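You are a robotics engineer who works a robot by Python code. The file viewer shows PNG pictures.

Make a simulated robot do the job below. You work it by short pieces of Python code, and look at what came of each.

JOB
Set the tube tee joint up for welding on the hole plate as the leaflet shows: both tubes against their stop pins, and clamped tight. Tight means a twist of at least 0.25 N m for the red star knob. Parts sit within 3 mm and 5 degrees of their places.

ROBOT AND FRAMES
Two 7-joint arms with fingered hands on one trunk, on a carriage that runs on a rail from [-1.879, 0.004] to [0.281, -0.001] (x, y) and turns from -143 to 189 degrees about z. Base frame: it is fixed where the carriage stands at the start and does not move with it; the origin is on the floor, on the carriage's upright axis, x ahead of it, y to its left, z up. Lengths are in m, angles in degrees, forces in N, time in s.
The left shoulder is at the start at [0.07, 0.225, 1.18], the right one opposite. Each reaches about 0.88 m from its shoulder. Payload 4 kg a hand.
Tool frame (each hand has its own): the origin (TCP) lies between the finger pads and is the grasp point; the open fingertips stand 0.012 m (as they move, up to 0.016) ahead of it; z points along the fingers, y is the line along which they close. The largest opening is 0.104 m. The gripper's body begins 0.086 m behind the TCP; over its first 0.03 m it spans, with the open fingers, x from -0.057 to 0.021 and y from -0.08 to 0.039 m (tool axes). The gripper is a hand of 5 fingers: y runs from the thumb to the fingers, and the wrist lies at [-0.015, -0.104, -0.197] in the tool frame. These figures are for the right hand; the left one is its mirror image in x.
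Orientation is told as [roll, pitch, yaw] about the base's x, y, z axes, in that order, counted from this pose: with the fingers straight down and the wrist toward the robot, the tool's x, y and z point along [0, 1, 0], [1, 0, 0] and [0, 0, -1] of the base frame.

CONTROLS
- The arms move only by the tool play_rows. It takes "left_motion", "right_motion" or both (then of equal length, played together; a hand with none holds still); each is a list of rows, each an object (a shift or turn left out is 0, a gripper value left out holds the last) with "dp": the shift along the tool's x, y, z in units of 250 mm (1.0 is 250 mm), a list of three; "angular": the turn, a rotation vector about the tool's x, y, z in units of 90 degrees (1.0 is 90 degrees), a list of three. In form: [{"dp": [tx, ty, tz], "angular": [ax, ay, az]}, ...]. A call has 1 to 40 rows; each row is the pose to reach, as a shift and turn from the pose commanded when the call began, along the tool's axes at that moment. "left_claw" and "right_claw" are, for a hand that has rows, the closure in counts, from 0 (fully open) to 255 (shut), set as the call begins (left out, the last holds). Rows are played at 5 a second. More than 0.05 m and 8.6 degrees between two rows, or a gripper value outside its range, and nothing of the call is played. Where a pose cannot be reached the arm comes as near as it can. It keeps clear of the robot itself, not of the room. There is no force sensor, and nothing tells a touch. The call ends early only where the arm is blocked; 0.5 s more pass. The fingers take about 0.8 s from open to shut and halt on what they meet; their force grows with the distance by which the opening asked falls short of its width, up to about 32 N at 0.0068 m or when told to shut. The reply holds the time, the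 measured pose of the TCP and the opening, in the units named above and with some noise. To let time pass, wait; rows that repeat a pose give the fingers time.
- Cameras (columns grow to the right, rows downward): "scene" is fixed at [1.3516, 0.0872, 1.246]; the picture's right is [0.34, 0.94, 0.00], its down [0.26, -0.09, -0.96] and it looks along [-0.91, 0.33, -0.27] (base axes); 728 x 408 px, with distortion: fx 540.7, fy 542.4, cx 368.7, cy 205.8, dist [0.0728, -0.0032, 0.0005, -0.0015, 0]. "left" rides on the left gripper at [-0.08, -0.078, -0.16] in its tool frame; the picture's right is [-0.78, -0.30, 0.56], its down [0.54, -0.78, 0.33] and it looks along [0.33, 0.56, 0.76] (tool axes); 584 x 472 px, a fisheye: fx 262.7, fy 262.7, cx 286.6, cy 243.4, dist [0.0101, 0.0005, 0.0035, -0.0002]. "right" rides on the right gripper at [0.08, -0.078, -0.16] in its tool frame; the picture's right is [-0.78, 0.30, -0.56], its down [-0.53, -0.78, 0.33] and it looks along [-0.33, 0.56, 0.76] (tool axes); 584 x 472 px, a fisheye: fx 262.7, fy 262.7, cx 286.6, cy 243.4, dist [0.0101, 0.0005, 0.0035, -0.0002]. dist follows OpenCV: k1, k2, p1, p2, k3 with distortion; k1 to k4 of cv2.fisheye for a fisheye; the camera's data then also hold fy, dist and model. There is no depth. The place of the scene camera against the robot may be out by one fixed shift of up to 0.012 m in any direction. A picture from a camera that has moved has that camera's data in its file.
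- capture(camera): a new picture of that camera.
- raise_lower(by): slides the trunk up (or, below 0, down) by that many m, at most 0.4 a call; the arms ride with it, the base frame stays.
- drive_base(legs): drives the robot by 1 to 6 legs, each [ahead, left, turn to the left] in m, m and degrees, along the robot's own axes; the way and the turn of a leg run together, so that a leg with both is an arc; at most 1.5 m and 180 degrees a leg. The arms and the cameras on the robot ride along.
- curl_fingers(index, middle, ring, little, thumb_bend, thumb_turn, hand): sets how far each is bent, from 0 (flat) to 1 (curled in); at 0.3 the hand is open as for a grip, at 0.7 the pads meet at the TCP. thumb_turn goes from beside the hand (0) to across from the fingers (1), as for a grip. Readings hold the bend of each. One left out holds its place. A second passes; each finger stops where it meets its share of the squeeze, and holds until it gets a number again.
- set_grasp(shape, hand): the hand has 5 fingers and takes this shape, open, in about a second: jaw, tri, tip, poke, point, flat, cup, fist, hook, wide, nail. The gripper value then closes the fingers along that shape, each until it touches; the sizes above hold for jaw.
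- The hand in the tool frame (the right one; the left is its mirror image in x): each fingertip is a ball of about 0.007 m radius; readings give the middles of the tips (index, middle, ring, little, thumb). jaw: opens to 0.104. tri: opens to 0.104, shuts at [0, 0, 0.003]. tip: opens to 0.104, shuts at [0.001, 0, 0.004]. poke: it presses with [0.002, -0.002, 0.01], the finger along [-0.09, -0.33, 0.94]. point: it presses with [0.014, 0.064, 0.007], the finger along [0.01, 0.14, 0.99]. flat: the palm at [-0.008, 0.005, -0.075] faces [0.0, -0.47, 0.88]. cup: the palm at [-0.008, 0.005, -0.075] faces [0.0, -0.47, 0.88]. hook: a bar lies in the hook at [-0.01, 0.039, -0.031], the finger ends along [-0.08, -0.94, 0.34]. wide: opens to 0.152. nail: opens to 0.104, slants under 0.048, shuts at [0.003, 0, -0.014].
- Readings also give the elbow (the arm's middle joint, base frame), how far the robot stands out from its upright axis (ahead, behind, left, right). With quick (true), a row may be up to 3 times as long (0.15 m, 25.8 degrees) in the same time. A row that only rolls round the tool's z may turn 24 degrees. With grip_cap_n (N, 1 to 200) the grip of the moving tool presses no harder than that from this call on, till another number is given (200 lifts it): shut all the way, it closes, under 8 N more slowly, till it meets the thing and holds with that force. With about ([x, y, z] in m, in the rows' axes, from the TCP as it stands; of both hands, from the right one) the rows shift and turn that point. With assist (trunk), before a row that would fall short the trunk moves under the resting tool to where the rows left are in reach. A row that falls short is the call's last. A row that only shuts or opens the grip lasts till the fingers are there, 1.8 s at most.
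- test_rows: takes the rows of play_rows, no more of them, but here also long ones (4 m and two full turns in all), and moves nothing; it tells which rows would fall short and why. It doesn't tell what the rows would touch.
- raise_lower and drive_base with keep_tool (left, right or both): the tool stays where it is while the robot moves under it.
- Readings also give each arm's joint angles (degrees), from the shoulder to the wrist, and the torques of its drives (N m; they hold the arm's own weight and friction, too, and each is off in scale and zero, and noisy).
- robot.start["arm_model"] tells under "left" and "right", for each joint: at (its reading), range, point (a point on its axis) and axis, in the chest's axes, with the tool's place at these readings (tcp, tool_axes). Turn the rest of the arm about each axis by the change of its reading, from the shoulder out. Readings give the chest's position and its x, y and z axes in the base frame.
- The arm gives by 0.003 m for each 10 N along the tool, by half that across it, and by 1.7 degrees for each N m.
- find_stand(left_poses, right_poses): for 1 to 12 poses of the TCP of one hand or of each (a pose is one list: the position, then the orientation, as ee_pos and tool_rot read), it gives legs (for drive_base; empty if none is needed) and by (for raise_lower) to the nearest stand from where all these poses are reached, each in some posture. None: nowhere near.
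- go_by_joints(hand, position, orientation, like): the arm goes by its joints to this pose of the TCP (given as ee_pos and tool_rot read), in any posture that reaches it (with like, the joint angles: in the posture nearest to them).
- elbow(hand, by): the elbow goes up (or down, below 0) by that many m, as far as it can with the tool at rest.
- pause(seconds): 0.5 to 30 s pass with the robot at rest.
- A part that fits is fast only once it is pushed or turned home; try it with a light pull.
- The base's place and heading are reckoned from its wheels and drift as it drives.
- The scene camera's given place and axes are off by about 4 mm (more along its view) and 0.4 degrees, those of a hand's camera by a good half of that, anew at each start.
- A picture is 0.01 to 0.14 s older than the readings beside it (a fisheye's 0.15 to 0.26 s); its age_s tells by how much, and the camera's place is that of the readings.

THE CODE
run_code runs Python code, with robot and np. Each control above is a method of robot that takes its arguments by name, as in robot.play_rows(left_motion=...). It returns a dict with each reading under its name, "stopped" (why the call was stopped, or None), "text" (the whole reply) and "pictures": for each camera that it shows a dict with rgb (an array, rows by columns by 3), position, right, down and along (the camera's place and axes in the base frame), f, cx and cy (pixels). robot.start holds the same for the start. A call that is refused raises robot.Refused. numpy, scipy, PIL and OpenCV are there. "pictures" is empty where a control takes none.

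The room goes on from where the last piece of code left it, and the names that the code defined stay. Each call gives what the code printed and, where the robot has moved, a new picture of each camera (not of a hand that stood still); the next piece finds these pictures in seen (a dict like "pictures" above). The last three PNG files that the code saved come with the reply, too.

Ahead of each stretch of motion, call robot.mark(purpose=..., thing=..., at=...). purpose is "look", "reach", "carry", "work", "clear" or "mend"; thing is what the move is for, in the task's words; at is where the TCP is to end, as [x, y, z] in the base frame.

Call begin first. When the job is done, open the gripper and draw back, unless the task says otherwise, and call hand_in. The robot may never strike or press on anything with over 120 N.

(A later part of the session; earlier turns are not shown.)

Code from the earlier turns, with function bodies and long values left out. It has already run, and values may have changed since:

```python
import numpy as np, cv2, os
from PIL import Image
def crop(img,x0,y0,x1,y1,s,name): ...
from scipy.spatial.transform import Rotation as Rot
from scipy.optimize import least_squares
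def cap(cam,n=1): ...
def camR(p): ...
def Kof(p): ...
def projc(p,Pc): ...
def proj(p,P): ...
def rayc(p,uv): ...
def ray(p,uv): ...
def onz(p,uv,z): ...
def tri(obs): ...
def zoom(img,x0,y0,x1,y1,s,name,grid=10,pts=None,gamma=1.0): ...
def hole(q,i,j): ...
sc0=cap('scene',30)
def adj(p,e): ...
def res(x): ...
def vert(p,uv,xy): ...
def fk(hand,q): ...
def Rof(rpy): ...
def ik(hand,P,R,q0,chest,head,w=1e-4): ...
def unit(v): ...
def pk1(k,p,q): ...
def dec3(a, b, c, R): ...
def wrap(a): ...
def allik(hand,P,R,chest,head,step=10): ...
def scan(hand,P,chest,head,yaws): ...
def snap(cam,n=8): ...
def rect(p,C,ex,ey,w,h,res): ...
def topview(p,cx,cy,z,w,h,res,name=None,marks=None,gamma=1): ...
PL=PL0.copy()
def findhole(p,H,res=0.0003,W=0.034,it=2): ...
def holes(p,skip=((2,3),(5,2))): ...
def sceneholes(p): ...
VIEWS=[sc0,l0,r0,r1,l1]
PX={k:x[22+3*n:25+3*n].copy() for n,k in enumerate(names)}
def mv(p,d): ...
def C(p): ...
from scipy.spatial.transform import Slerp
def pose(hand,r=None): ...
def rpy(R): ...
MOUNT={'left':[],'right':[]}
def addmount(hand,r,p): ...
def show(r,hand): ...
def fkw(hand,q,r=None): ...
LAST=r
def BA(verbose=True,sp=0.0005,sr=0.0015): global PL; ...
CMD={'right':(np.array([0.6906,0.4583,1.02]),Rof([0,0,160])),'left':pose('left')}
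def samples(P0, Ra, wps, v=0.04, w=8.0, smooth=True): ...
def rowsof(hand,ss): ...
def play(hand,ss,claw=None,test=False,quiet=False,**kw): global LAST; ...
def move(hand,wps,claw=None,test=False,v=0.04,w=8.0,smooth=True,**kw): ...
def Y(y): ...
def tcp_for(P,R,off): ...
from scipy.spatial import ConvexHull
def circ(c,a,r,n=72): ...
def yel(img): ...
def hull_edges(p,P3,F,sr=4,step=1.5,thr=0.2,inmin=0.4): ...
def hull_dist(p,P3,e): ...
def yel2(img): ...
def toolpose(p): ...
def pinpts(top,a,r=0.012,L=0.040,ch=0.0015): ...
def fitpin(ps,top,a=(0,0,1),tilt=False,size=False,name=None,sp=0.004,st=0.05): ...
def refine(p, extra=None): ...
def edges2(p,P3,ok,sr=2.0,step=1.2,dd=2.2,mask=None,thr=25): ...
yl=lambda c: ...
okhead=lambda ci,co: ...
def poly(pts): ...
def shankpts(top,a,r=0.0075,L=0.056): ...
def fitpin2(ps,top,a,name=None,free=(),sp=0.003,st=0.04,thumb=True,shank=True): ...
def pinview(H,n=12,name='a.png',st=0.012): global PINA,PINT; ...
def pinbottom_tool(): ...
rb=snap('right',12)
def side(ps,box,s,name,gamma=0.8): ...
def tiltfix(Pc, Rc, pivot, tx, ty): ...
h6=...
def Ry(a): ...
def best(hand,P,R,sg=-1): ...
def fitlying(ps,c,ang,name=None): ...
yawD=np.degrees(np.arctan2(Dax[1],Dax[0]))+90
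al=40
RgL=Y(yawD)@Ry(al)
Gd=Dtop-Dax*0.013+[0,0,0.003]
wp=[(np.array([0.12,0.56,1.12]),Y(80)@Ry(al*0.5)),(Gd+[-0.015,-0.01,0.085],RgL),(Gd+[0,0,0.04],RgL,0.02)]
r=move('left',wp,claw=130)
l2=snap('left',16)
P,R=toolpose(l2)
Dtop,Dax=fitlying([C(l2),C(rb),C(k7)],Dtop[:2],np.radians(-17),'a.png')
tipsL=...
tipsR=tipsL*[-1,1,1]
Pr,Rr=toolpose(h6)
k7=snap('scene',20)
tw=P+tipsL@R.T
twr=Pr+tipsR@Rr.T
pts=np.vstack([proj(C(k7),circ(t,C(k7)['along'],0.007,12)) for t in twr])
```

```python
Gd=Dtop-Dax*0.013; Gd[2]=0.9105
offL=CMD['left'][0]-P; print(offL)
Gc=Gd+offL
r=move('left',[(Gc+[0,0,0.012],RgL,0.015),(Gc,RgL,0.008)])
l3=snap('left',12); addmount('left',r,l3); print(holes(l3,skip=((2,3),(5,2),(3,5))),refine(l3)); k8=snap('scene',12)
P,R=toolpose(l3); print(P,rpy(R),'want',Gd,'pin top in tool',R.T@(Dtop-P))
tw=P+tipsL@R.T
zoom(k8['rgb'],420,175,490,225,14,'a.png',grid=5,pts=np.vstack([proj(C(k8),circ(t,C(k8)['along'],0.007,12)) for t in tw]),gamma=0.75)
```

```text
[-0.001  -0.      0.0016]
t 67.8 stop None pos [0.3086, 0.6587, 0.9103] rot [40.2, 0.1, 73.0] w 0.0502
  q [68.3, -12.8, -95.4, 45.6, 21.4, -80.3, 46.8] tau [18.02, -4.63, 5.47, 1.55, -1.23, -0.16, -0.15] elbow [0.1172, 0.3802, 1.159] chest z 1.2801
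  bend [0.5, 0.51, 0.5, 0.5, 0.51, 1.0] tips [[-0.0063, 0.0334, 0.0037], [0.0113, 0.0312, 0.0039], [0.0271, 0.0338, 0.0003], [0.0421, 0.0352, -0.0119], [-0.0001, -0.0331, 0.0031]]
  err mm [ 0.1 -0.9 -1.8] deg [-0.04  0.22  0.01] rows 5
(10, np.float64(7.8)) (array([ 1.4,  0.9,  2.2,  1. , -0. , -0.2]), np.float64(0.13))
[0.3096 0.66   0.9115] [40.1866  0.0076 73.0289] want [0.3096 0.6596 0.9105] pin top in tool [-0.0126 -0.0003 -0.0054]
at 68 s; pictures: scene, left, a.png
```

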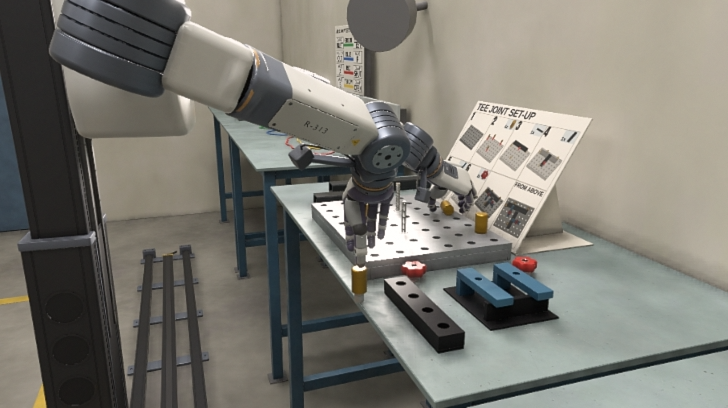

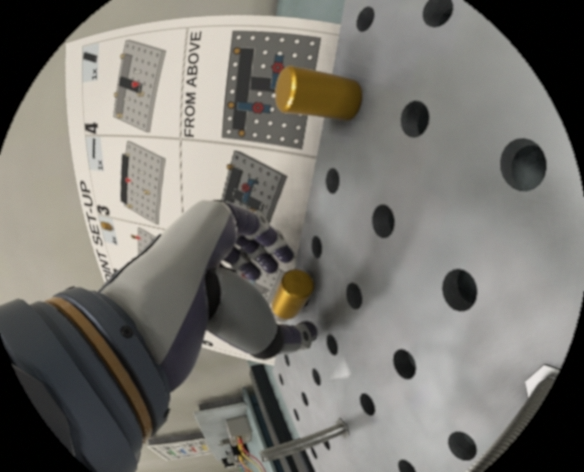

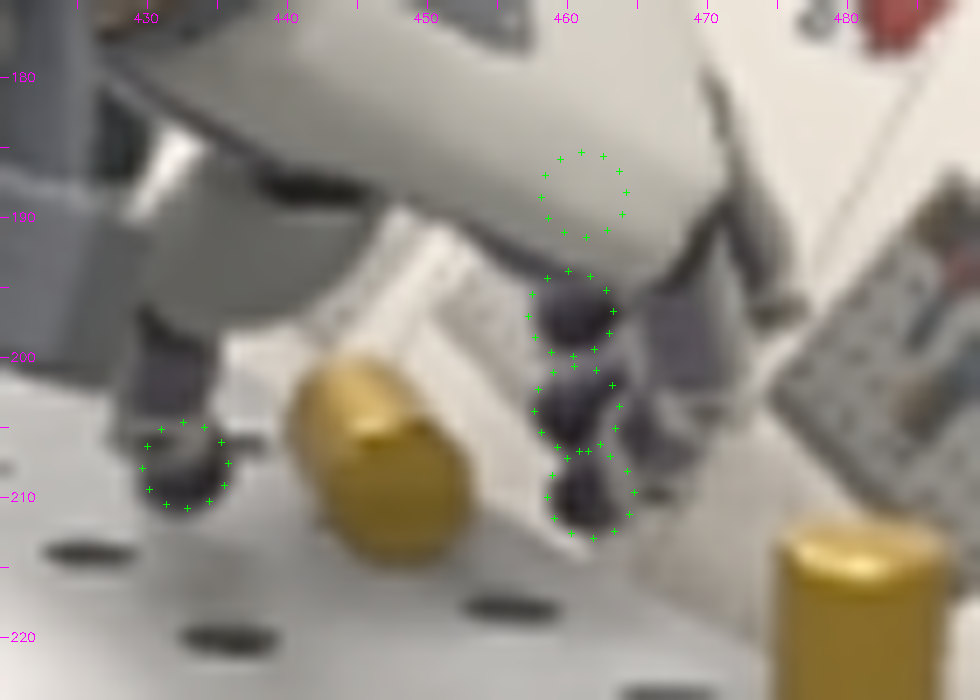

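```python
Gc=Gc-[0,0,0.0007]
r=play('left',[(Gc,RgL)]*11,claw=255,grip_cap_n=18)
l4=snap('left',12); addmount('left',r,l4); print(holes(l4,skip=((2,3),(5,2),(3,5))),refine(l4)); k9=snap('scene',12)
side([l3,l4],(250,240,340,350),7,'a.png',0.7)
side([k8,k9],(420,180,480,225),12,'b.png')
```

```text
t 71.5 stop None pos [0.3088, 0.6586, 0.9106] rot [40.2, 0.0, 73.0] w 0.0217
  q [68.3, -12.9, -95.4, 45.5, 21.3, -80.3, 46.9] tau [16.54, -4.43, 5.33, 1.52, -0.67, -0.06, -0.15] elbow [0.1172, 0.3802, 1.159] chest z 1.2801
  bend [0.6, 0.62, 0.64, 0.65, 0.63, 1.0] tips [[-0.0066, 0.0202, 0.003], [0.0107, 0.0173, 0.0036], [0.0268, 0.0152, 0.0005], [0.0434, 0.0177, -0.0114], [-0.0025, -0.0146, 0.0012]]
  err mm [ 0.3 -1.  -0.8] deg [0.06 0.19 0.01] rows 11
(14, np.float64(7.89)) (array([ 1. ,  1.1,  1.4,  0.4, -0.4, -0.1]), np.float64(0.14))
at 72 s; pictures: scene, left, a.png, b.png
```

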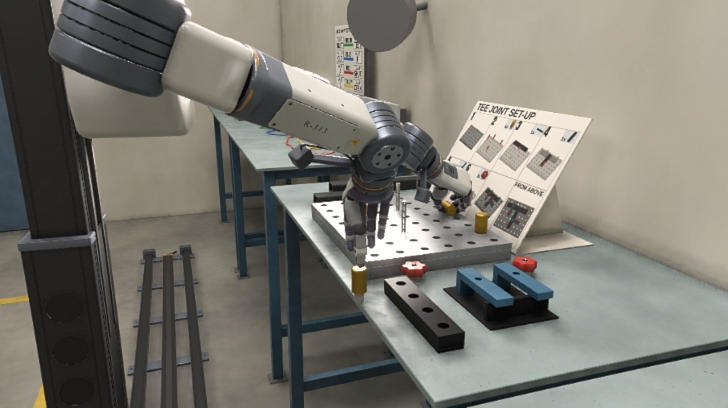

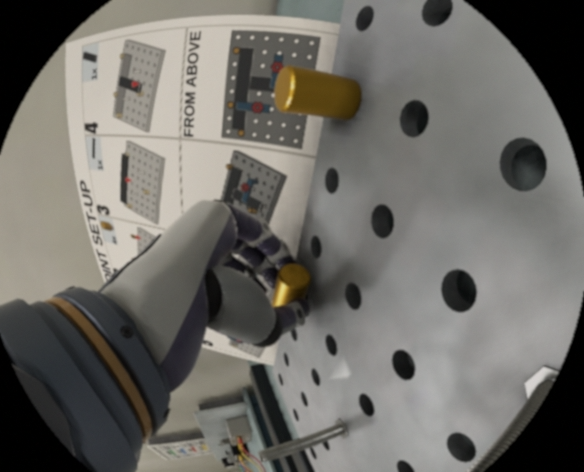

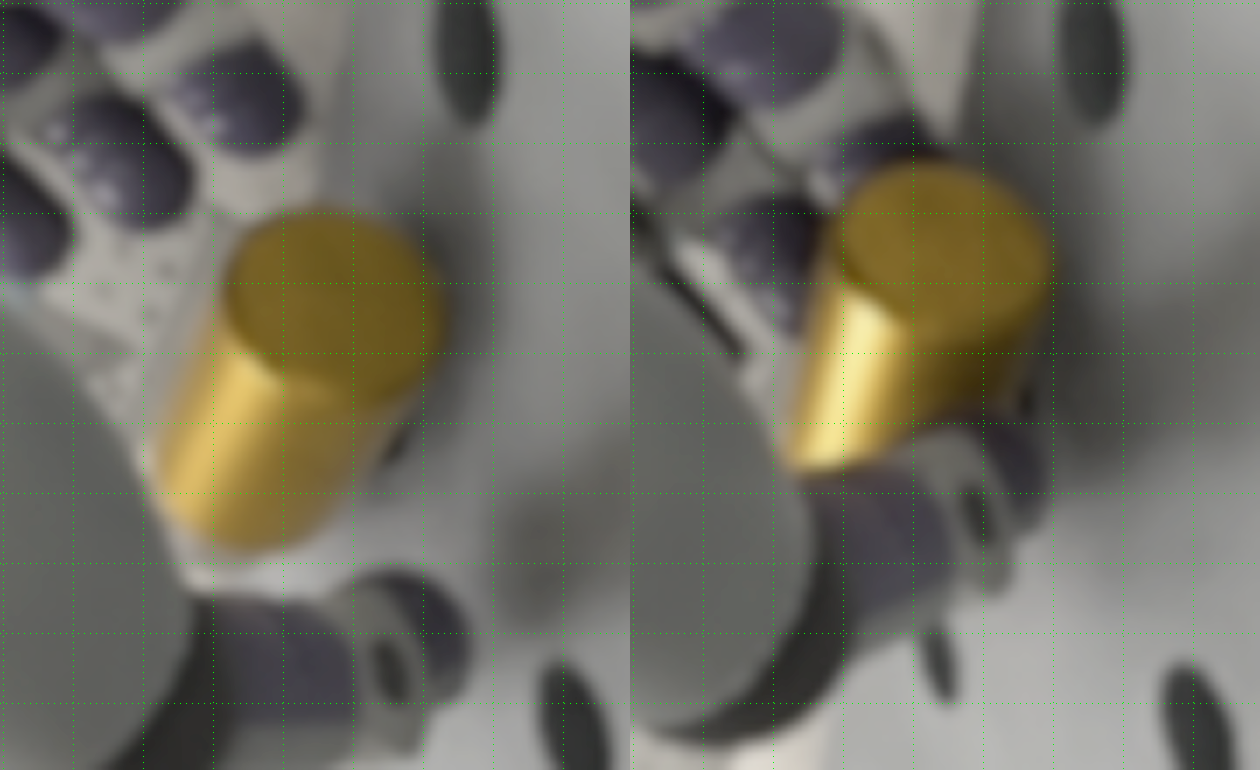

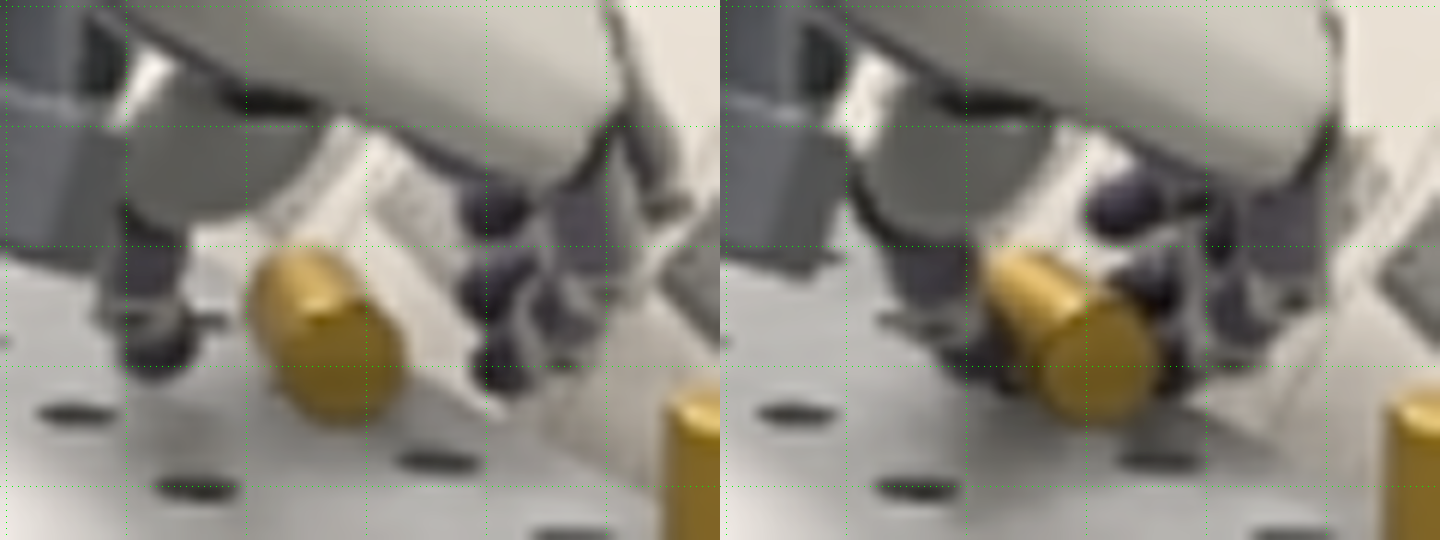

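```python
def fitpin3(ps,top,a,name=None,sp=0.003,st=0.08,masks=None,shank=True,srs=(3.5,2.5,1.8,1.3)):
    a0=unit(a); u=unit(np.cross(a0,[0.1,1,0.03])); v=np.cross(a0,u)
    x=np.r_[top,0,0]; xi=x.copy(); ax=lambda x:unit(a0+x[3]*u+x[4]*v)
    mh=lambda x:pinpts(x[:3],ax(x),0.0121,0.0402)
    ms=lambda x:np.vstack([circ(x[:3]-ax(x)*0.04,ax(x),0.0075),circ(x[:3]-ax(x)*0.057,ax(x),0.0075)])
    masks=masks or [None]*len(ps)
    for sr in srs:
        eh=[edges2(p,mh(x),okhead,sr,mask=m,dd={'scene':1.6,'right':2.2,'left':2.8}[p['cam']]) for p,m in zip(ps,masks)]
        es=[]
        for p,m in zip(ps,masks):
            hm=lambda c:(not shank) or hull_dist(p,mh(x),c[None])[0]<2.0 or (m is not None and m(c))
            es.append(edges2(p,ms(x),lambda ci,co:abs(yl(ci))<0.25,min(sr,2),mask=hm,dd=1.6,step=0.8,thr=30))
        def res(x):
            rr=np.concatenate([hull_dist(p,mh(x),e) for p,e in zip(ps,eh) if len(e)]+[hull_dist(p,ms(x),e) for p,e in zip(ps,es) if len(e)])/0.25
            return np.r_[np.sign(rr)*np.sqrt(np.log1p(rr*rr)),(x[:3]-xi[:3])/sp,x[3:5]/st]
        x=least_squares(res,x,x_scale=[1e-3]*3+[0.02]*2).x
    if name:
        ims=[]
        for p,e,e2 in zip(ps,eh,es):
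            uv=proj(p,mh(x)); u2=proj(p,ms(x)); al=np.vstack([uv,u2]); c=np.round((al.min(0)+al.max(0))/2).astype(int); hw=40 if np.ptp(al,axis=0).max()>36 else 20; s=7*40//hw; x0,y0=c-hw
            im=cv2.resize(cv2.getRectSubPix(p['rgb'],(2*hw,2*hw),(float(c[0]-.5),float(c[1]-.5))),None,fx=s,fy=s,interpolation=cv2.INTER_CUBIC)
            im=(255*(im/255.)**0.75).astype(np.uint8); T=lambda u:np.round((u-[x0,y0]+0.5)*s).astype(np.int32)
            cv2.polylines(im,[T(uv[ConvexHull(uv).vertices])],True,(0,255,0),1); cv2.polylines(im,[T(u2[ConvexHull(u2).vertices])],True,(0,255,255),1)
            for w in T(proj(p,circ(x[:3],ax(x),0.0113,24))): cv2.circle(im,tuple(int(v) for v in w),1,(0,0,255),-1)
            for w in np.vstack([e,e2]): cv2.circle(im,tuple(int(v) for v in T(w)),1,(255,0,0),-1)
            ims.append(im)
        Image.fromarray(np.hstack(ims)).save(name)
    return x[:3],ax(x)
LTH=poly([(268,304),(280,304),(292,297),(305,293),(320,300),(320,345),(240,345),(240,275),(262,283),(274,298)])
P,R=toolpose(l4); h7=snap('right',12); h7['d']=h6['d']
tp,ax=fitpin3([C(l4),C(k9),C(h7)],Dtop+[0.0015,0.005,0],[np.cos(-0.15),np.sin(-0.15),0],'a.png',masks=[LTH,None,None],shank=False)
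LT,LA=R.T@(tp-P),R.T@ax; print(tp,ax,LT,LA)
r=move('left',[(Gc+[0,0,0.008],RgL,0.005),(Gc+[-0.003,-0.012,0.012],RgL,0.008)])
l5=snap('left',12); k10=snap('scene',12)
side([l4,l5],(250,240,340,350),7,'b.png',0.7)
side([k9,k10],(420,180,480,225),12,'c.png')
```

```text
[0.3226 0.6625 0.9082] [ 0.9748 -0.2173  0.0513] [-0.0109  0.0062 -0.0054] [-0.7274  0.0762 -0.682 ]
t 73.2 stop None pos [0.3073, 0.6474, 0.9215] rot [40.1, 0.0, 73.0] w 0.0221
  q [69.0, -10.2, -94.8, 52.4, 21.3, -84.4, 47.8] tau [18.85, -3.85, 6.2, 1.88, -1.59, -0.36, -0.15] elbow [0.1003, 0.385, 1.1611] chest z 1.2801
  bend [0.61, 0.62, 0.64, 0.65, 0.63, 1.0] tips [[-0.0061, 0.0191, 0.0034], [0.0096, 0.0175, 0.0038], [0.0268, 0.0152, 0.0005], [0.0434, 0.0177, -0.0114], [-0.0003, -0.015, 0.0025]]
  err mm [ 1.8 -0.2 -1.9] deg [0.03 0.1  0.01] rows 6
at 73 s; pictures: scene, left, a.png, b.png, c.png
```

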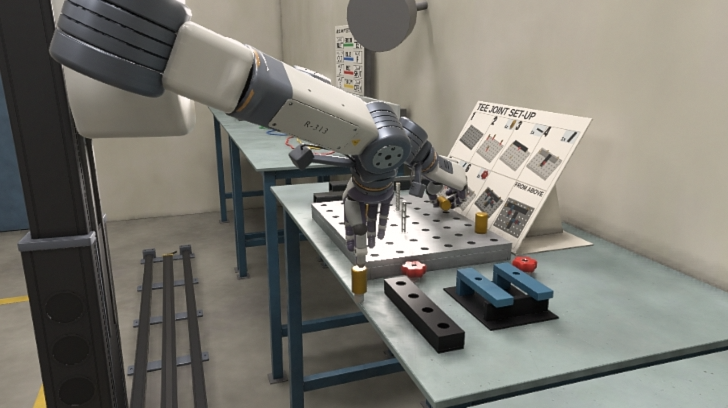

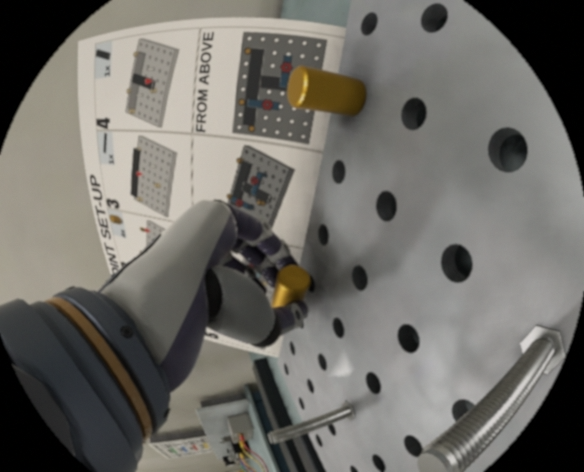

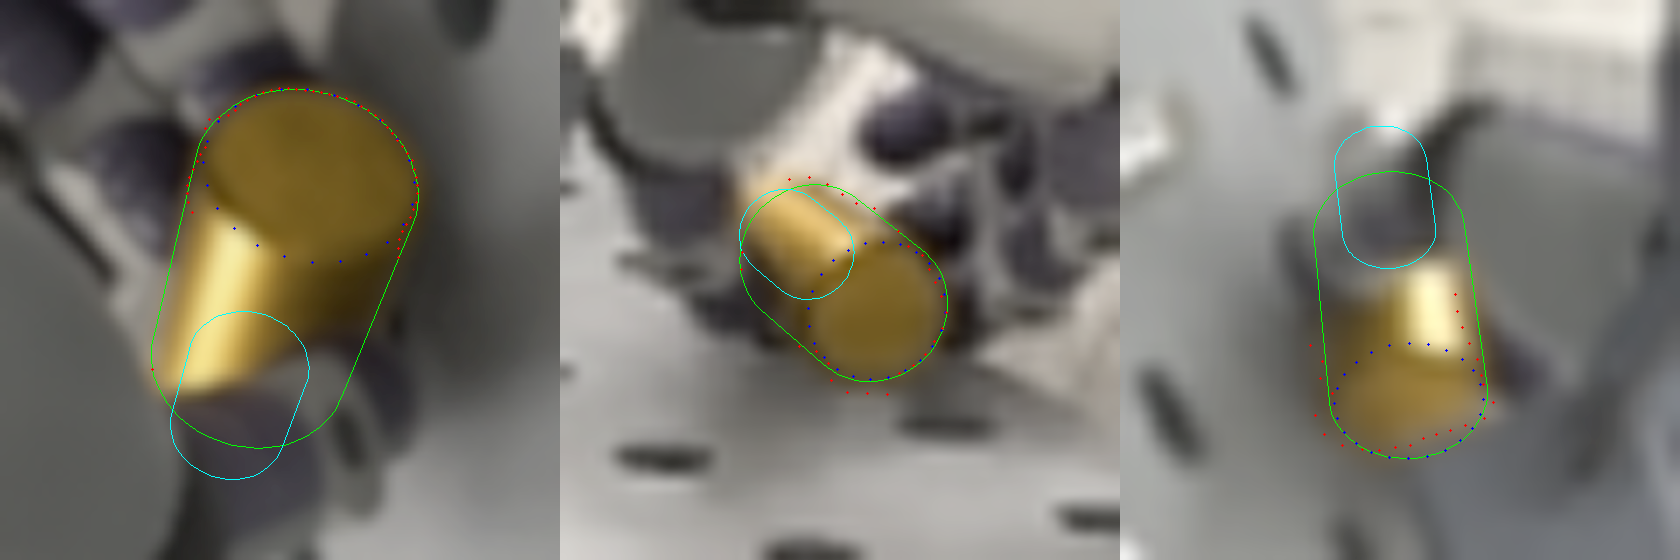

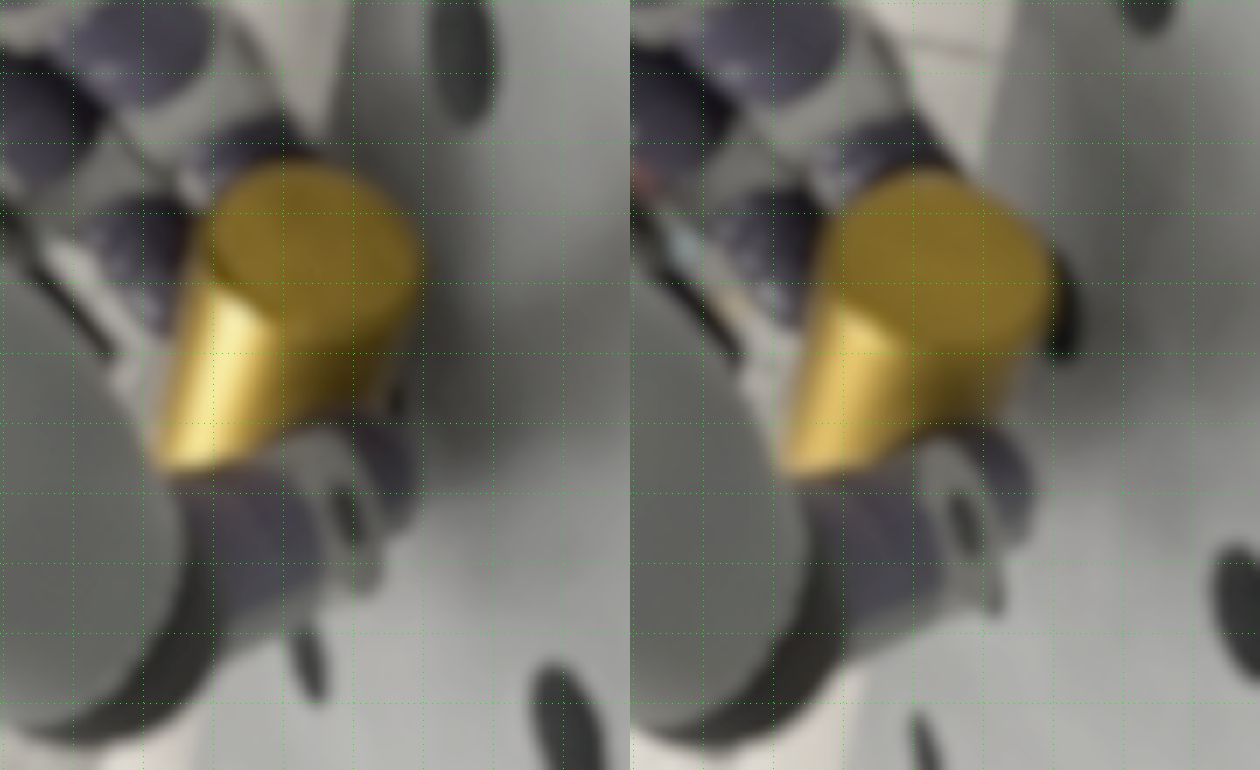

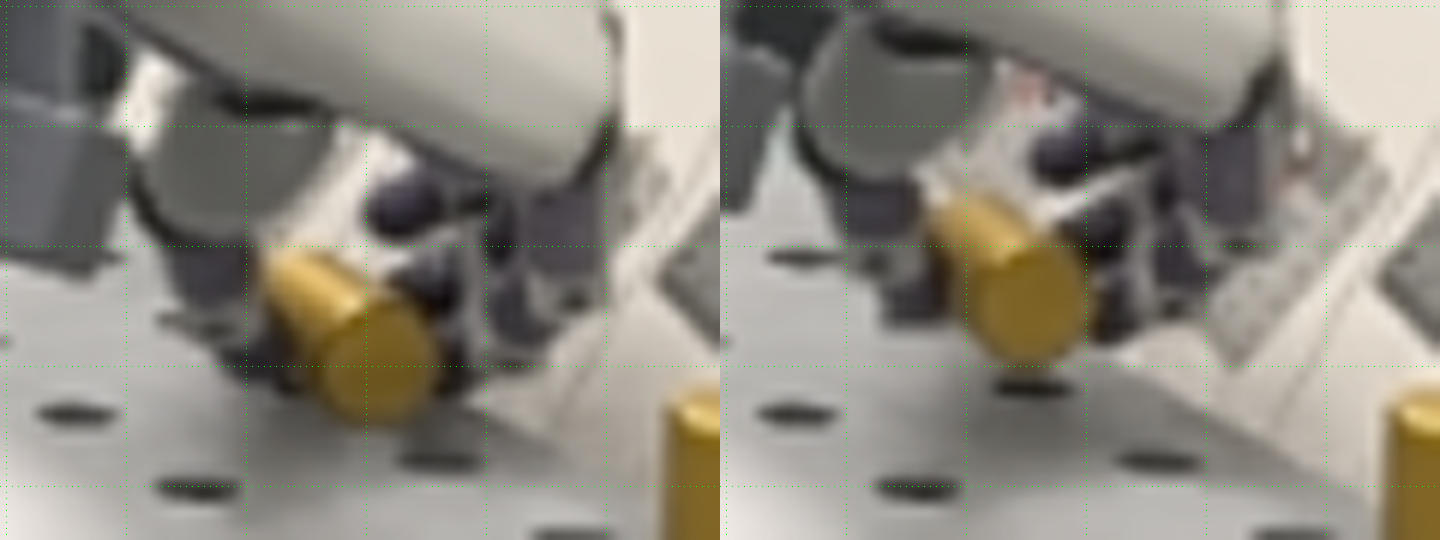

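```python
addmount('left',r,l5); print(holes(l5,skip=((2,3),(5,2),(3,5))),refine(l5)); h8=snap('right',16); h8['d']=h6['d']
def intool(p,P,R):
    q=dict(p); q['position']=R.T@(p['position']-P)
    for k in('right','down','along'): q[k]=R.T@p[k]
    return q
P,R=toolpose(l5); print(P,rpy(R))
LV=[intool(C(p),P,R) for p in (l5,k10,h8)]
LT,LA=fitpin3(LV,LT+[0,-0.001,0],R.T@np.array([np.cos(-0.17),np.sin(-0.17),0]),'a.png',masks=[LTH,None,None],shank=False); print(LT,LA,R@LA)
def alignz(Rb,a):
    v=Rb@a; n=np.cross(v,[0,0,1]); return Rot.from_rotvec(unit(n)*np.arccos(v[2])).as_matrix()@Rb
H=hole(PL,2,5); RhL=alignz(Y(73)@Ry(-50),LA); TL=H+[0,0,0.008]-RhL@(LT-LA*0.057); print(TL,rpy(RhL))
HP=np.vstack([np.array(r['left_fingertips']),[[0.05,0.04,-0.05],[0.05,0.03,-0.09],[0.05,-0.03,-0.13],[0.05,0.03,-0.03],[-0.08,-0.078,-0.16],[0.015,-0.104,-0.197]]])
print((TL+HP@RhL.T).round(3))
Pc,Rc_=CMD['left']; sl=Slerp([0,1],Rot.from_matrix([Rc_,RhL])); wp=[]
for s in (0.25,0.5,0.75,1.0):
    Rs=sl(s).as_matrix(); Ps=Pc+(TL+offL-Pc)*s; Ps[1]-=0.012*np.sin(np.pi*s)
    low=min((pinpts(LT,LA)@Rs.T)[:,2].min(),(circ(LT-LA*0.057,LA,0.0075)@Rs.T)[:,2].min())
    Ps[2]=PL[2]+0.0135-low+offL[2]; wp.append((Ps,Rs))
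wp.append((TL+offL,RhL,0.005))
for w in wp: print(w[0],rpy(w[1]).round(1))
t=move('left',wp,test=True,w=7)
```

```text
(14, np.float64(7.96)) (array([ 0.4,  0.4,  0.7,  0.4, -0.6,  0.7]), np.float64(0.08))
[0.3075 0.6486 0.9225] [40.0944  0.0197 72.9843]
[-0.0109  0.0044 -0.0065] [-0.7339  0.0676 -0.6758] [ 0.9729 -0.227   0.0443]
[0.2433 0.6601 0.9478] [-47.3602  -3.8763  72.9107]
[[0.255 0.676 0.951]
 [0.245 0.679 0.939]
 [0.231 0.681 0.929]
 [0.213 0.69  0.925]
 [0.241 0.645 0.945]
 [0.188 0.719 0.948]
 [0.156 0.717 0.974]
 [0.11  0.666 0.997]
 [0.199 0.706 0.933]
 [0.156 0.594 1.109]
 [0.062 0.599 1.063]]
[0.2897 0.6422 0.9381] [18.2 -0.9 72.4]
[0.2739 0.6418 0.9496] [-3.7 -1.9 72.2]
[0.2581 0.6485 0.9554] [-25.5  -3.   72.4]
[0.2422 0.6601 0.9548] [-47.4  -3.9  72.9]
[0.2422 0.6601 0.9493] [-47.4  -3.9  72.9]
16 rows: every row is in reach
left fingertips at the last pose, as now bent (base frame): [[0.255, 0.677, 0.953], [0.244, 0.678, 0.94], [0.23, 0.681, 0.93], [0.212, 0.689, 0.927], [0.24, 0.645, 0.946]]
at 73 s; pictures: scene, a.png
```

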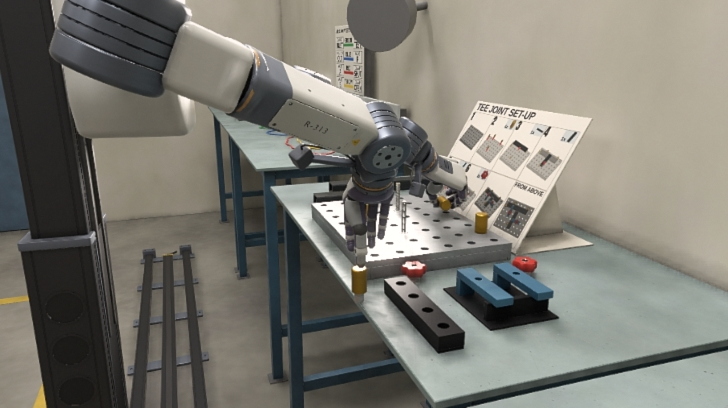

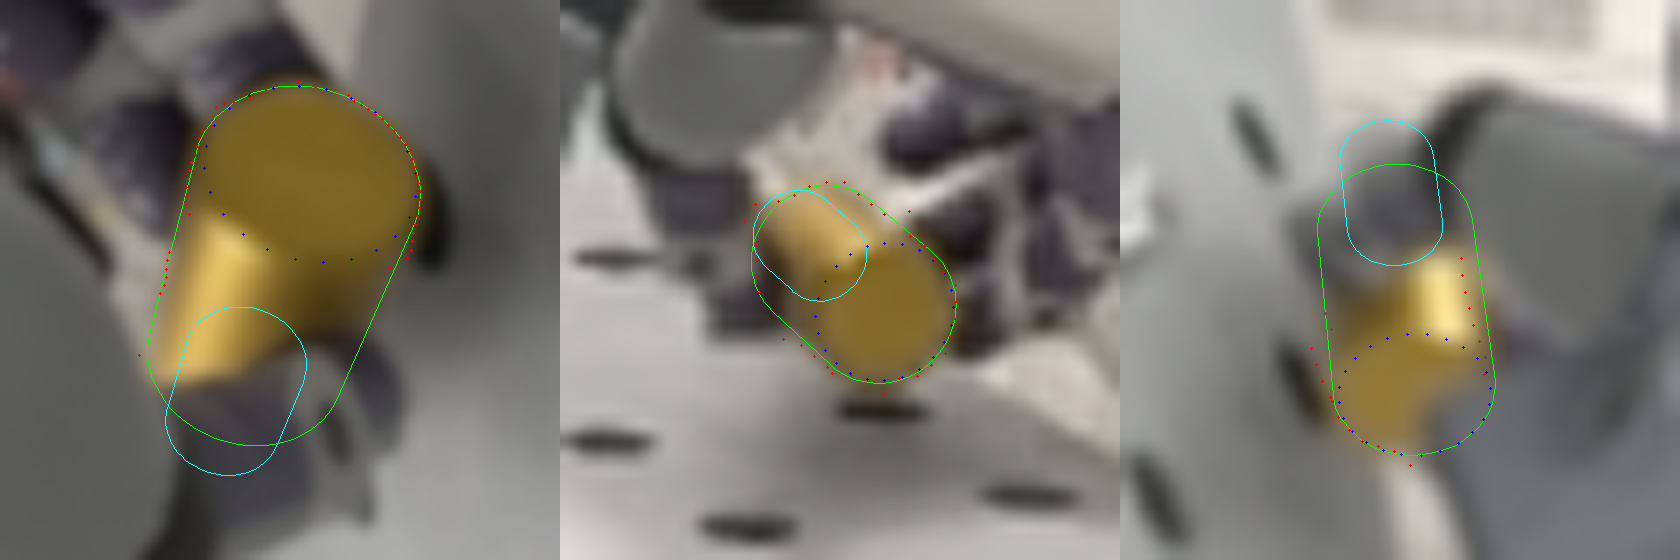

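```python
RhL=alignz(Y(77)@Ry(-50),LA); TL=H+[0,0,0.007]-RhL@(LT-LA*0.057)
sl=Slerp([0,1],Rot.from_matrix([Rc_,RhL])); wp=[]
for s in (0.25,0.5,0.75,1.0):
    Rs=sl(s).as_matrix(); Ps=Pc+(TL+offL-Pc)*s; Ps[1]-=0.008*np.sin(np.pi*s)
    low=min((pinpts(LT,LA)@Rs.T)[:,2].min(),(circ(LT-LA*0.057,LA,0.0075)@Rs.T)[:,2].min())
    Ps[2]=PL[2]+0.0135-low+offL[2]; wp.append((Ps,Rs))
wp.append((TL+offL,RhL,0.005))
robot.mark(purpose='mend',thing='stop pin',at=(TL-[0,0,0.02]).tolist())
t=move('left',wp,test=True,w=6.5)
if 'every row' in t['text']:
    r=move('left',wp,w=6.5)
    l6=snap('left',16); addmount('left',r,l6); print(holes(l6),refine(l6)); k11=snap('scene',20); h9=snap('right',20); h9['d']=h6['d']
    P,R=toolpose(l6); print(P,rpy(R))
    side([l5,l6],(250,240,340,350),7,'b.png',0.7)
    LV2=[intool(C(p),P,R) for p in (l6,k11,h9)]
    LT2,LA2=fitpin3(LV2,LT,LA,'a.png',masks=[LTH,None,None]); print(LT2,LA2,R@LA2,'bottom-hole',(P+R@(LT2-LA2*0.057)-H)*1000)
```

```text
17 rows: every row is in reach
left fingertips at the last pose, as now bent (base frame): [[0.254, 0.678, 0.952], [0.243, 0.678, 0.939], [0.229, 0.68, 0.929], [0.21, 0.686, 0.926], [0.241, 0.645, 0.945]]
t 77.1 stop None pos [0.2436, 0.6591, 0.9487] rot [-47.1, -4.1, 76.9] w 0.0226
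  q [50.5, 29.5, -62.1, 74.8, 80.6, -29.2, 29.1] tau [18.37, 0.67, 8.58, 4.49, 0.06, 1.27, -0.15] elbow [-0.1366, 0.3396, 1.0938] chest z 1.2805
  bend [0.61, 0.63, 0.64, 0.65, 0.63, 1.0] tips [[-0.0061, 0.0191, 0.0034], [0.0107, 0.0158, 0.0029], [0.0268, 0.0152, 0.0005], [0.0434, 0.0177, -0.0114], [-0.001, -0.0154, 0.0015]]
  err mm [ 1.2 -0.8  0.4] deg [0.28 0.2  0.01] rows 17
(27, np.float64(7.83)) (array([-2. , -0.2,  0.3, -0.2,  0.2, -1.7]), np.float64(0.13))
[0.242  0.6593 0.9478] [-47.0998  -3.9497  76.8981]
[-0.012   0.0045 -0.0058] [-0.7478  0.1314 -0.6508] [0.0457 0.0539 0.9975] bottom-hole [-2.7636 -3.8452  8.491 ]
at 77 s; pictures: scene, left, b.png, a.png
```

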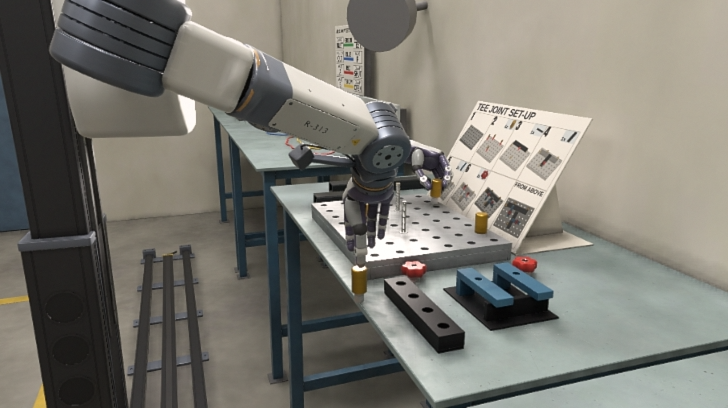

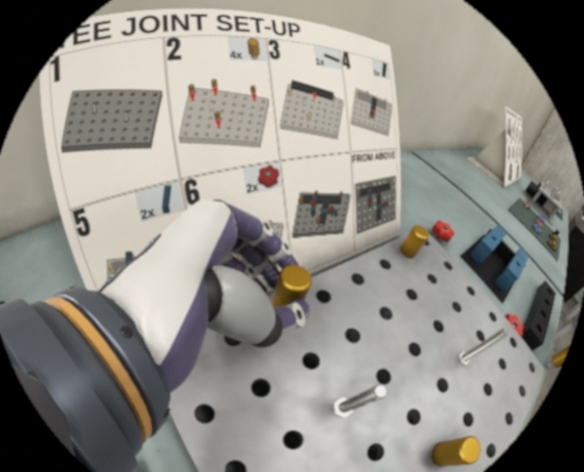

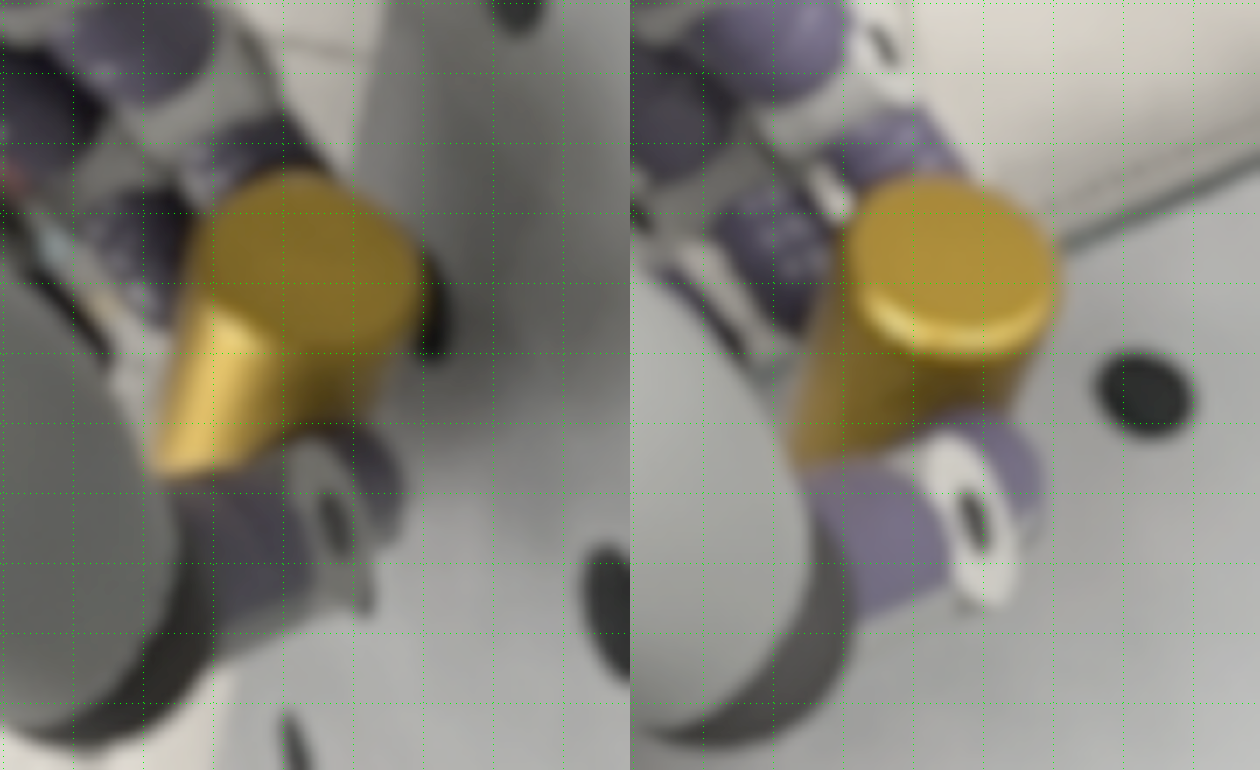

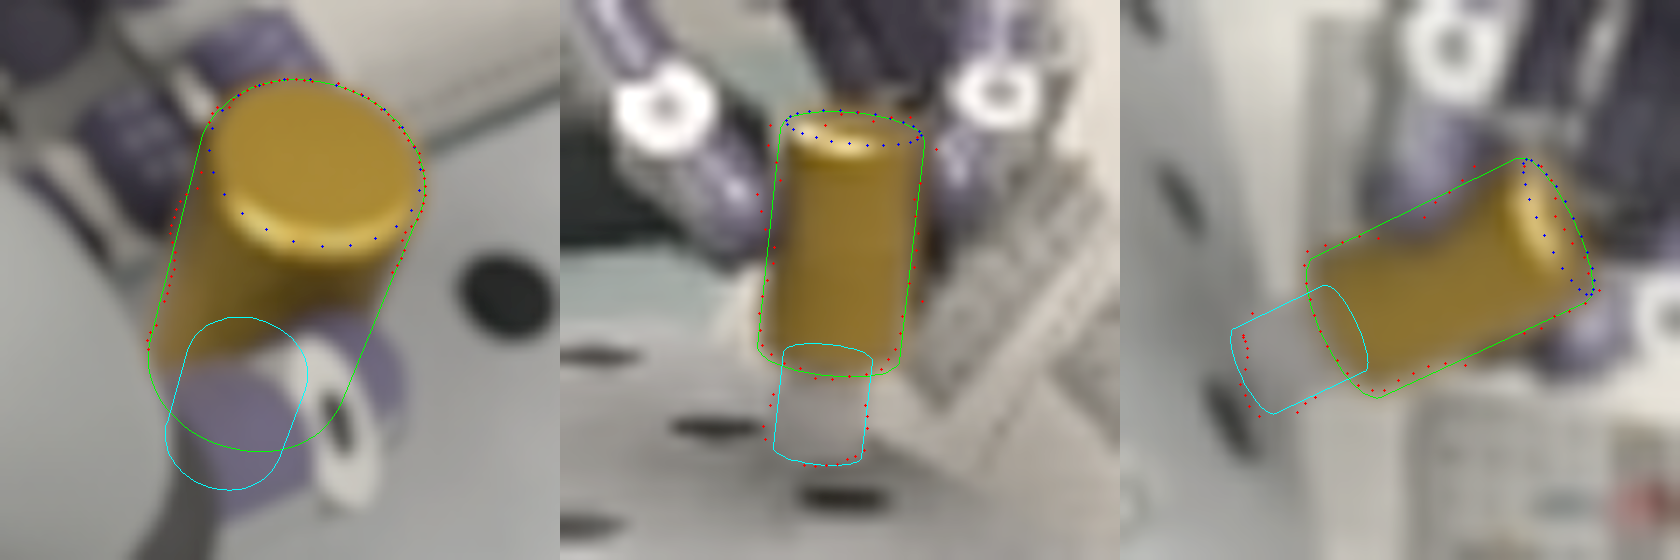

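```python
print(holes(h9),refine(h9))
for k in [(2,5),(3,5),(4,5),(2,4),(3,4),(1,4),(1,5)]:
    print(k,[np.round(proj(C(p),hole(PL,*k))[0]-p['holes'][k],2) if k in p['holes'] else None for p in (h9,sc0,l6)])
LV2=[intool(C(p),P,R) for p in (l6,k11,h9)]
for vs,ms,nm in ((LV2,[LTH,None,None],'a.png'),(LV2+LV[:2],[LTH,None,None,LTH,None],None),(LV2[:2],[LTH,None],None),(LV2[1:],[None,None],None)):
    a,b=fitpin3(vs,LT2,LA2,nm,masks=ms,srs=(2,1.5,1.2)); print(a,b,R@b,'bottom-hole',(P+R@(a-b*0.057)-H)*1000)
zoom(k11['rgb'],425,172,455,212,24,'b.png',grid=5,pts=proj(C(k11),np.vstack([circ(H,[0,0,1],0.008,12),H+[0,0,0.01],H+[0,0,0.02],H+[0,0,0.04],H+[0,0,0.06]])))
uv=proj(C(h9),H+[0,0,0.025])[0].astype(int)
zoom(h9['rgb'],uv[0]-20,uv[1]-20,uv[0]+20,uv[1]+20,24,'c.png',grid=5,pts=proj(C(h9),np.vstack([circ(H,[0,0,1],0.008,12),H+[0,0,0.01],H+[0,0,0.02],H+[0,0,0.04],H+[0,0,0.06]])))
```

```text
(21, np.float64(7.98)) (array([ 0.2, -0.2, -0.4,  0.1, -1.2,  0.6]), np.float64(0.11))
(2, 5) [None, array([ 0.06, -0.02]), None]
(3, 5) [array([-0.03, -0.03]), array([0.05, 0.18]), array([0.06, 0.03])]
(4, 5) [array([ 0.08, -0.06]), array([ 0.16, -0.13]), array([ 0.03, -0.  ])]
(2, 4) [array([0.06, 0.03]), array([-0.04,  0.  ]), array([-0.12,  0.12])]
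(3, 4) [None, array([ 0.12, -0.09]), array([-0.01,  0.07])]
(1, 4) [None, None, array([-0.31,  0.1 ])]
(1, 5) [array([0.26, 0.19]), array([-0.11, -0.02]), None]
[-0.012   0.0045 -0.0058] [-0.7487  0.1342 -0.6491] [0.0482 0.0562 0.9973] bottom-hole [-2.8954 -3.9643  8.5127]
[-0.0115  0.0048 -0.0062] [-0.7222  0.1541 -0.6742] [0.0172 0.084  0.9963] bottom-hole [-1.6624 -5.0838  8.5069]
[-0.012   0.0044 -0.006 ] [-0.7466  0.1316 -0.6521] [0.044  0.0544 0.9975] bottom-hole [-2.7756 -3.9589  8.6401]
[-0.0086  0.0069 -0.0074] [-0.6925  0.2033 -0.6921] [-0.004   0.14    0.9902] bottom-hole [-2.7046 -5.5403  7.7117]
at 77 s; pictures: a.png, b.png, c.png
```

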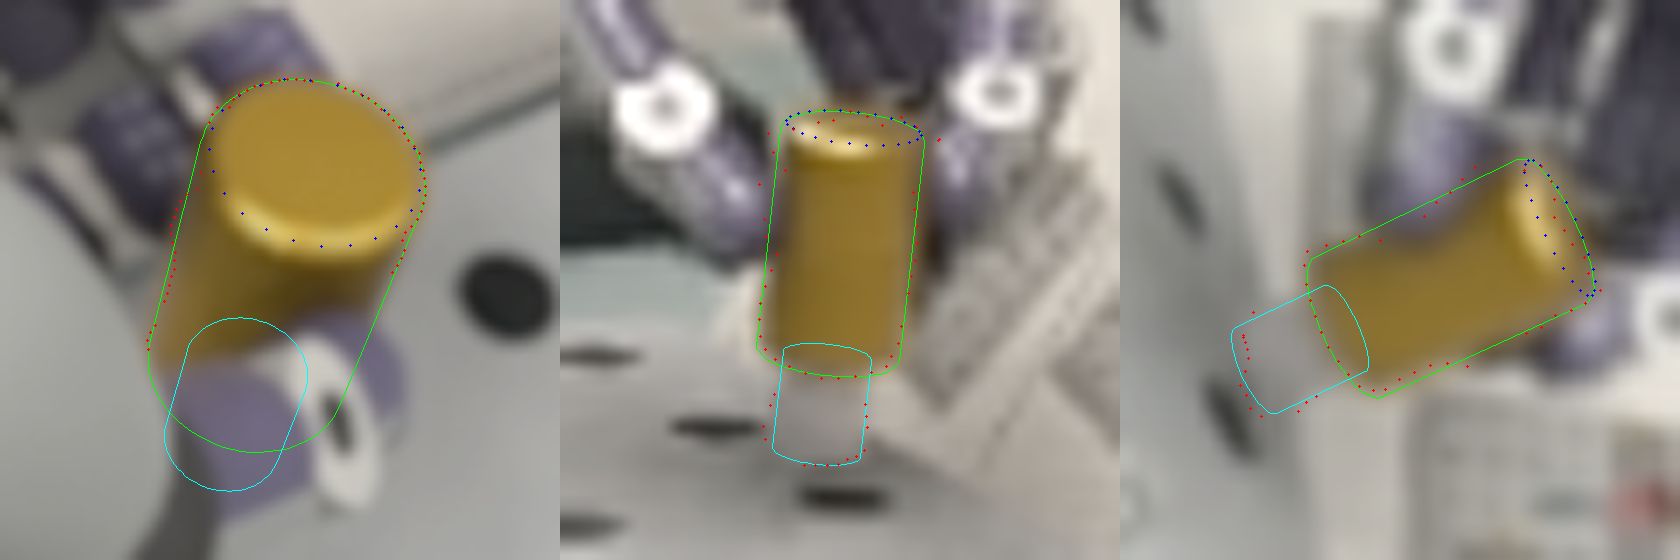

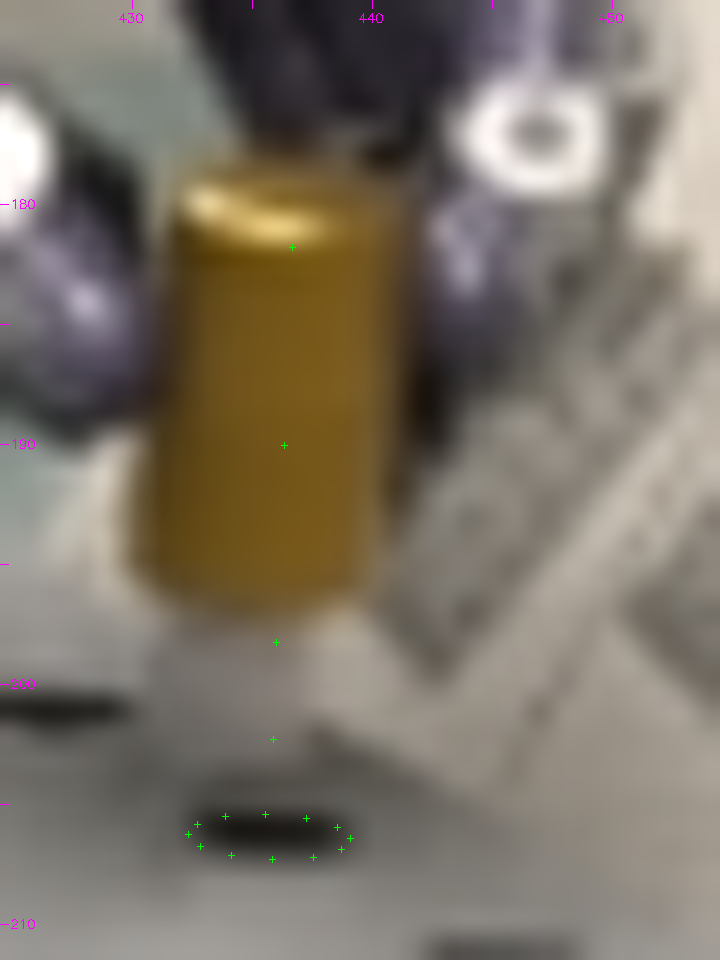

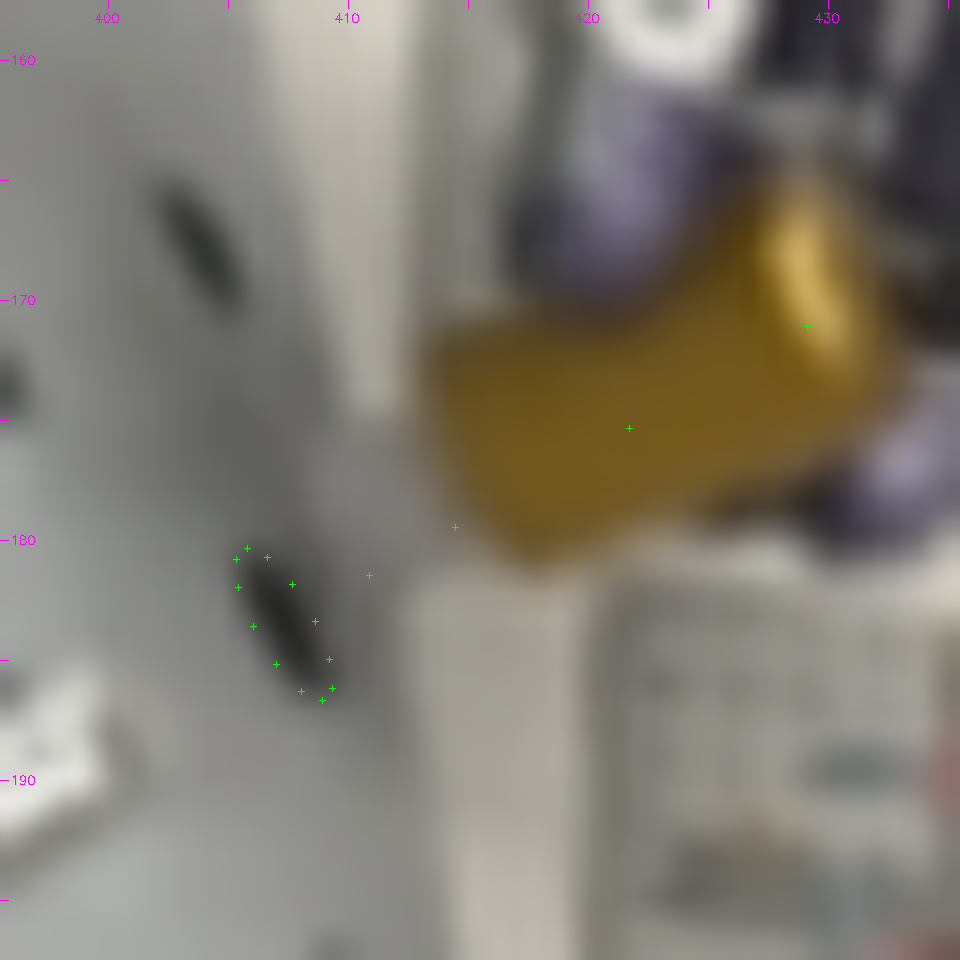

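```python
B=H+np.array([-0.0024,-0.0046,0.0085])+(CMD['left'][0]-P)
T1,Rh1=tiltfix(*CMD['left'],B,0.03,0.07); T1=T1+[0.0024,0.0046,-0.0065]
r=move('left',[(T1+[0,0,0.003],Rh1,0.004),(T1,Rh1,0.003)],w=3)
def lview(name='a.png'):
    global LT2,LA2
    l=snap('left',16); addmount('left',LAST,l); print(holes(l),refine(l)); k=snap('scene',20); h=snap('right',20); holes(h); refine(h)
    P,R=toolpose(l); print(P,rpy(R)); V=[intool(C(p),P,R) for p in (l,k,h)]
    for vs,ms,nm in ((V[1:],[None,None],None),(V,[LTH,None,None],name)):
        a,b=fitpin3(vs,LT2,LA2,nm,masks=ms,srs=(2,1.5,1.2),st=0.03); print(a,b,R@b,'bottom-hole',(P+R@(a-b*0.057)-H)*1000)
    mk=np.vstack([circ(H,[0,0,1],0.008,12),H+[0,0,0.01],H+[0,0,0.02],H+[0,0,0.04],H+[0,0,0.06]])
    zoom(k['rgb'],422,175,452,215,24,'b.png',grid=5,pts=proj(C(k),mk))
    uv=proj(C(h),H+[0,0,0.025])[0].astype(int)
    zoom(h['rgb'],uv[0]-20,uv[1]-20,uv[0]+20,uv[1]+20,24,'c.png',grid=5,pts=proj(C(h),mk))
    return l,k,h
LT2=np.array([-0.0117,0.0047,-0.006]); LA2=unit([-0.735,0.145,-0.662])
l7,k12,h10=lview()
```

```text
t 78.2 stop None pos [0.2443, 0.6614, 0.9412] rot [-48.0, -8.2, 77.0] w 0.0226
  q [47.9, 29.3, -60.7, 74.4, 83.1, -25.0, 22.7] tau [17.45, 0.69, 8.71, 4.82, 0.19, 1.33, -0.16] elbow [-0.1306, 0.3291, 1.0829] chest z 1.2805
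  bend [0.61, 0.63, 0.64, 0.65, 0.63, 1.0] tips [[-0.0061, 0.0191, 0.0034], [0.0107, 0.0158, 0.0029], [0.0268, 0.0152, 0.0005], [0.0434, 0.0177, -0.0114], [-0.001, -0.0154, 0.0015]]
  err mm [ 0.8 -0.  -0.5] deg [0.07 0.12 0.03] rows 5
(24, np.float64(7.84)) (array([-1.3,  1.6,  1.3, -1.2,  0.1,  2.1]), np.float64(0.23))
[0.2431 0.6612 0.943 ] [-48.0257  -7.989   76.9943]
[-0.0102  0.0056 -0.0066] [-0.7659  0.1461 -0.6261] [ 0.0472 -0.0034  0.9989] bottom-hole [-3.693   1.9153  3.2358]
[-0.0121  0.0045 -0.0057] [-0.748   0.147  -0.6472] [0.0205 0.0036 0.9998] bottom-hole [-0.532  -0.1112  3.86  ]
at 78 s; pictures: scene, left, a.png, b.png, c.png
```

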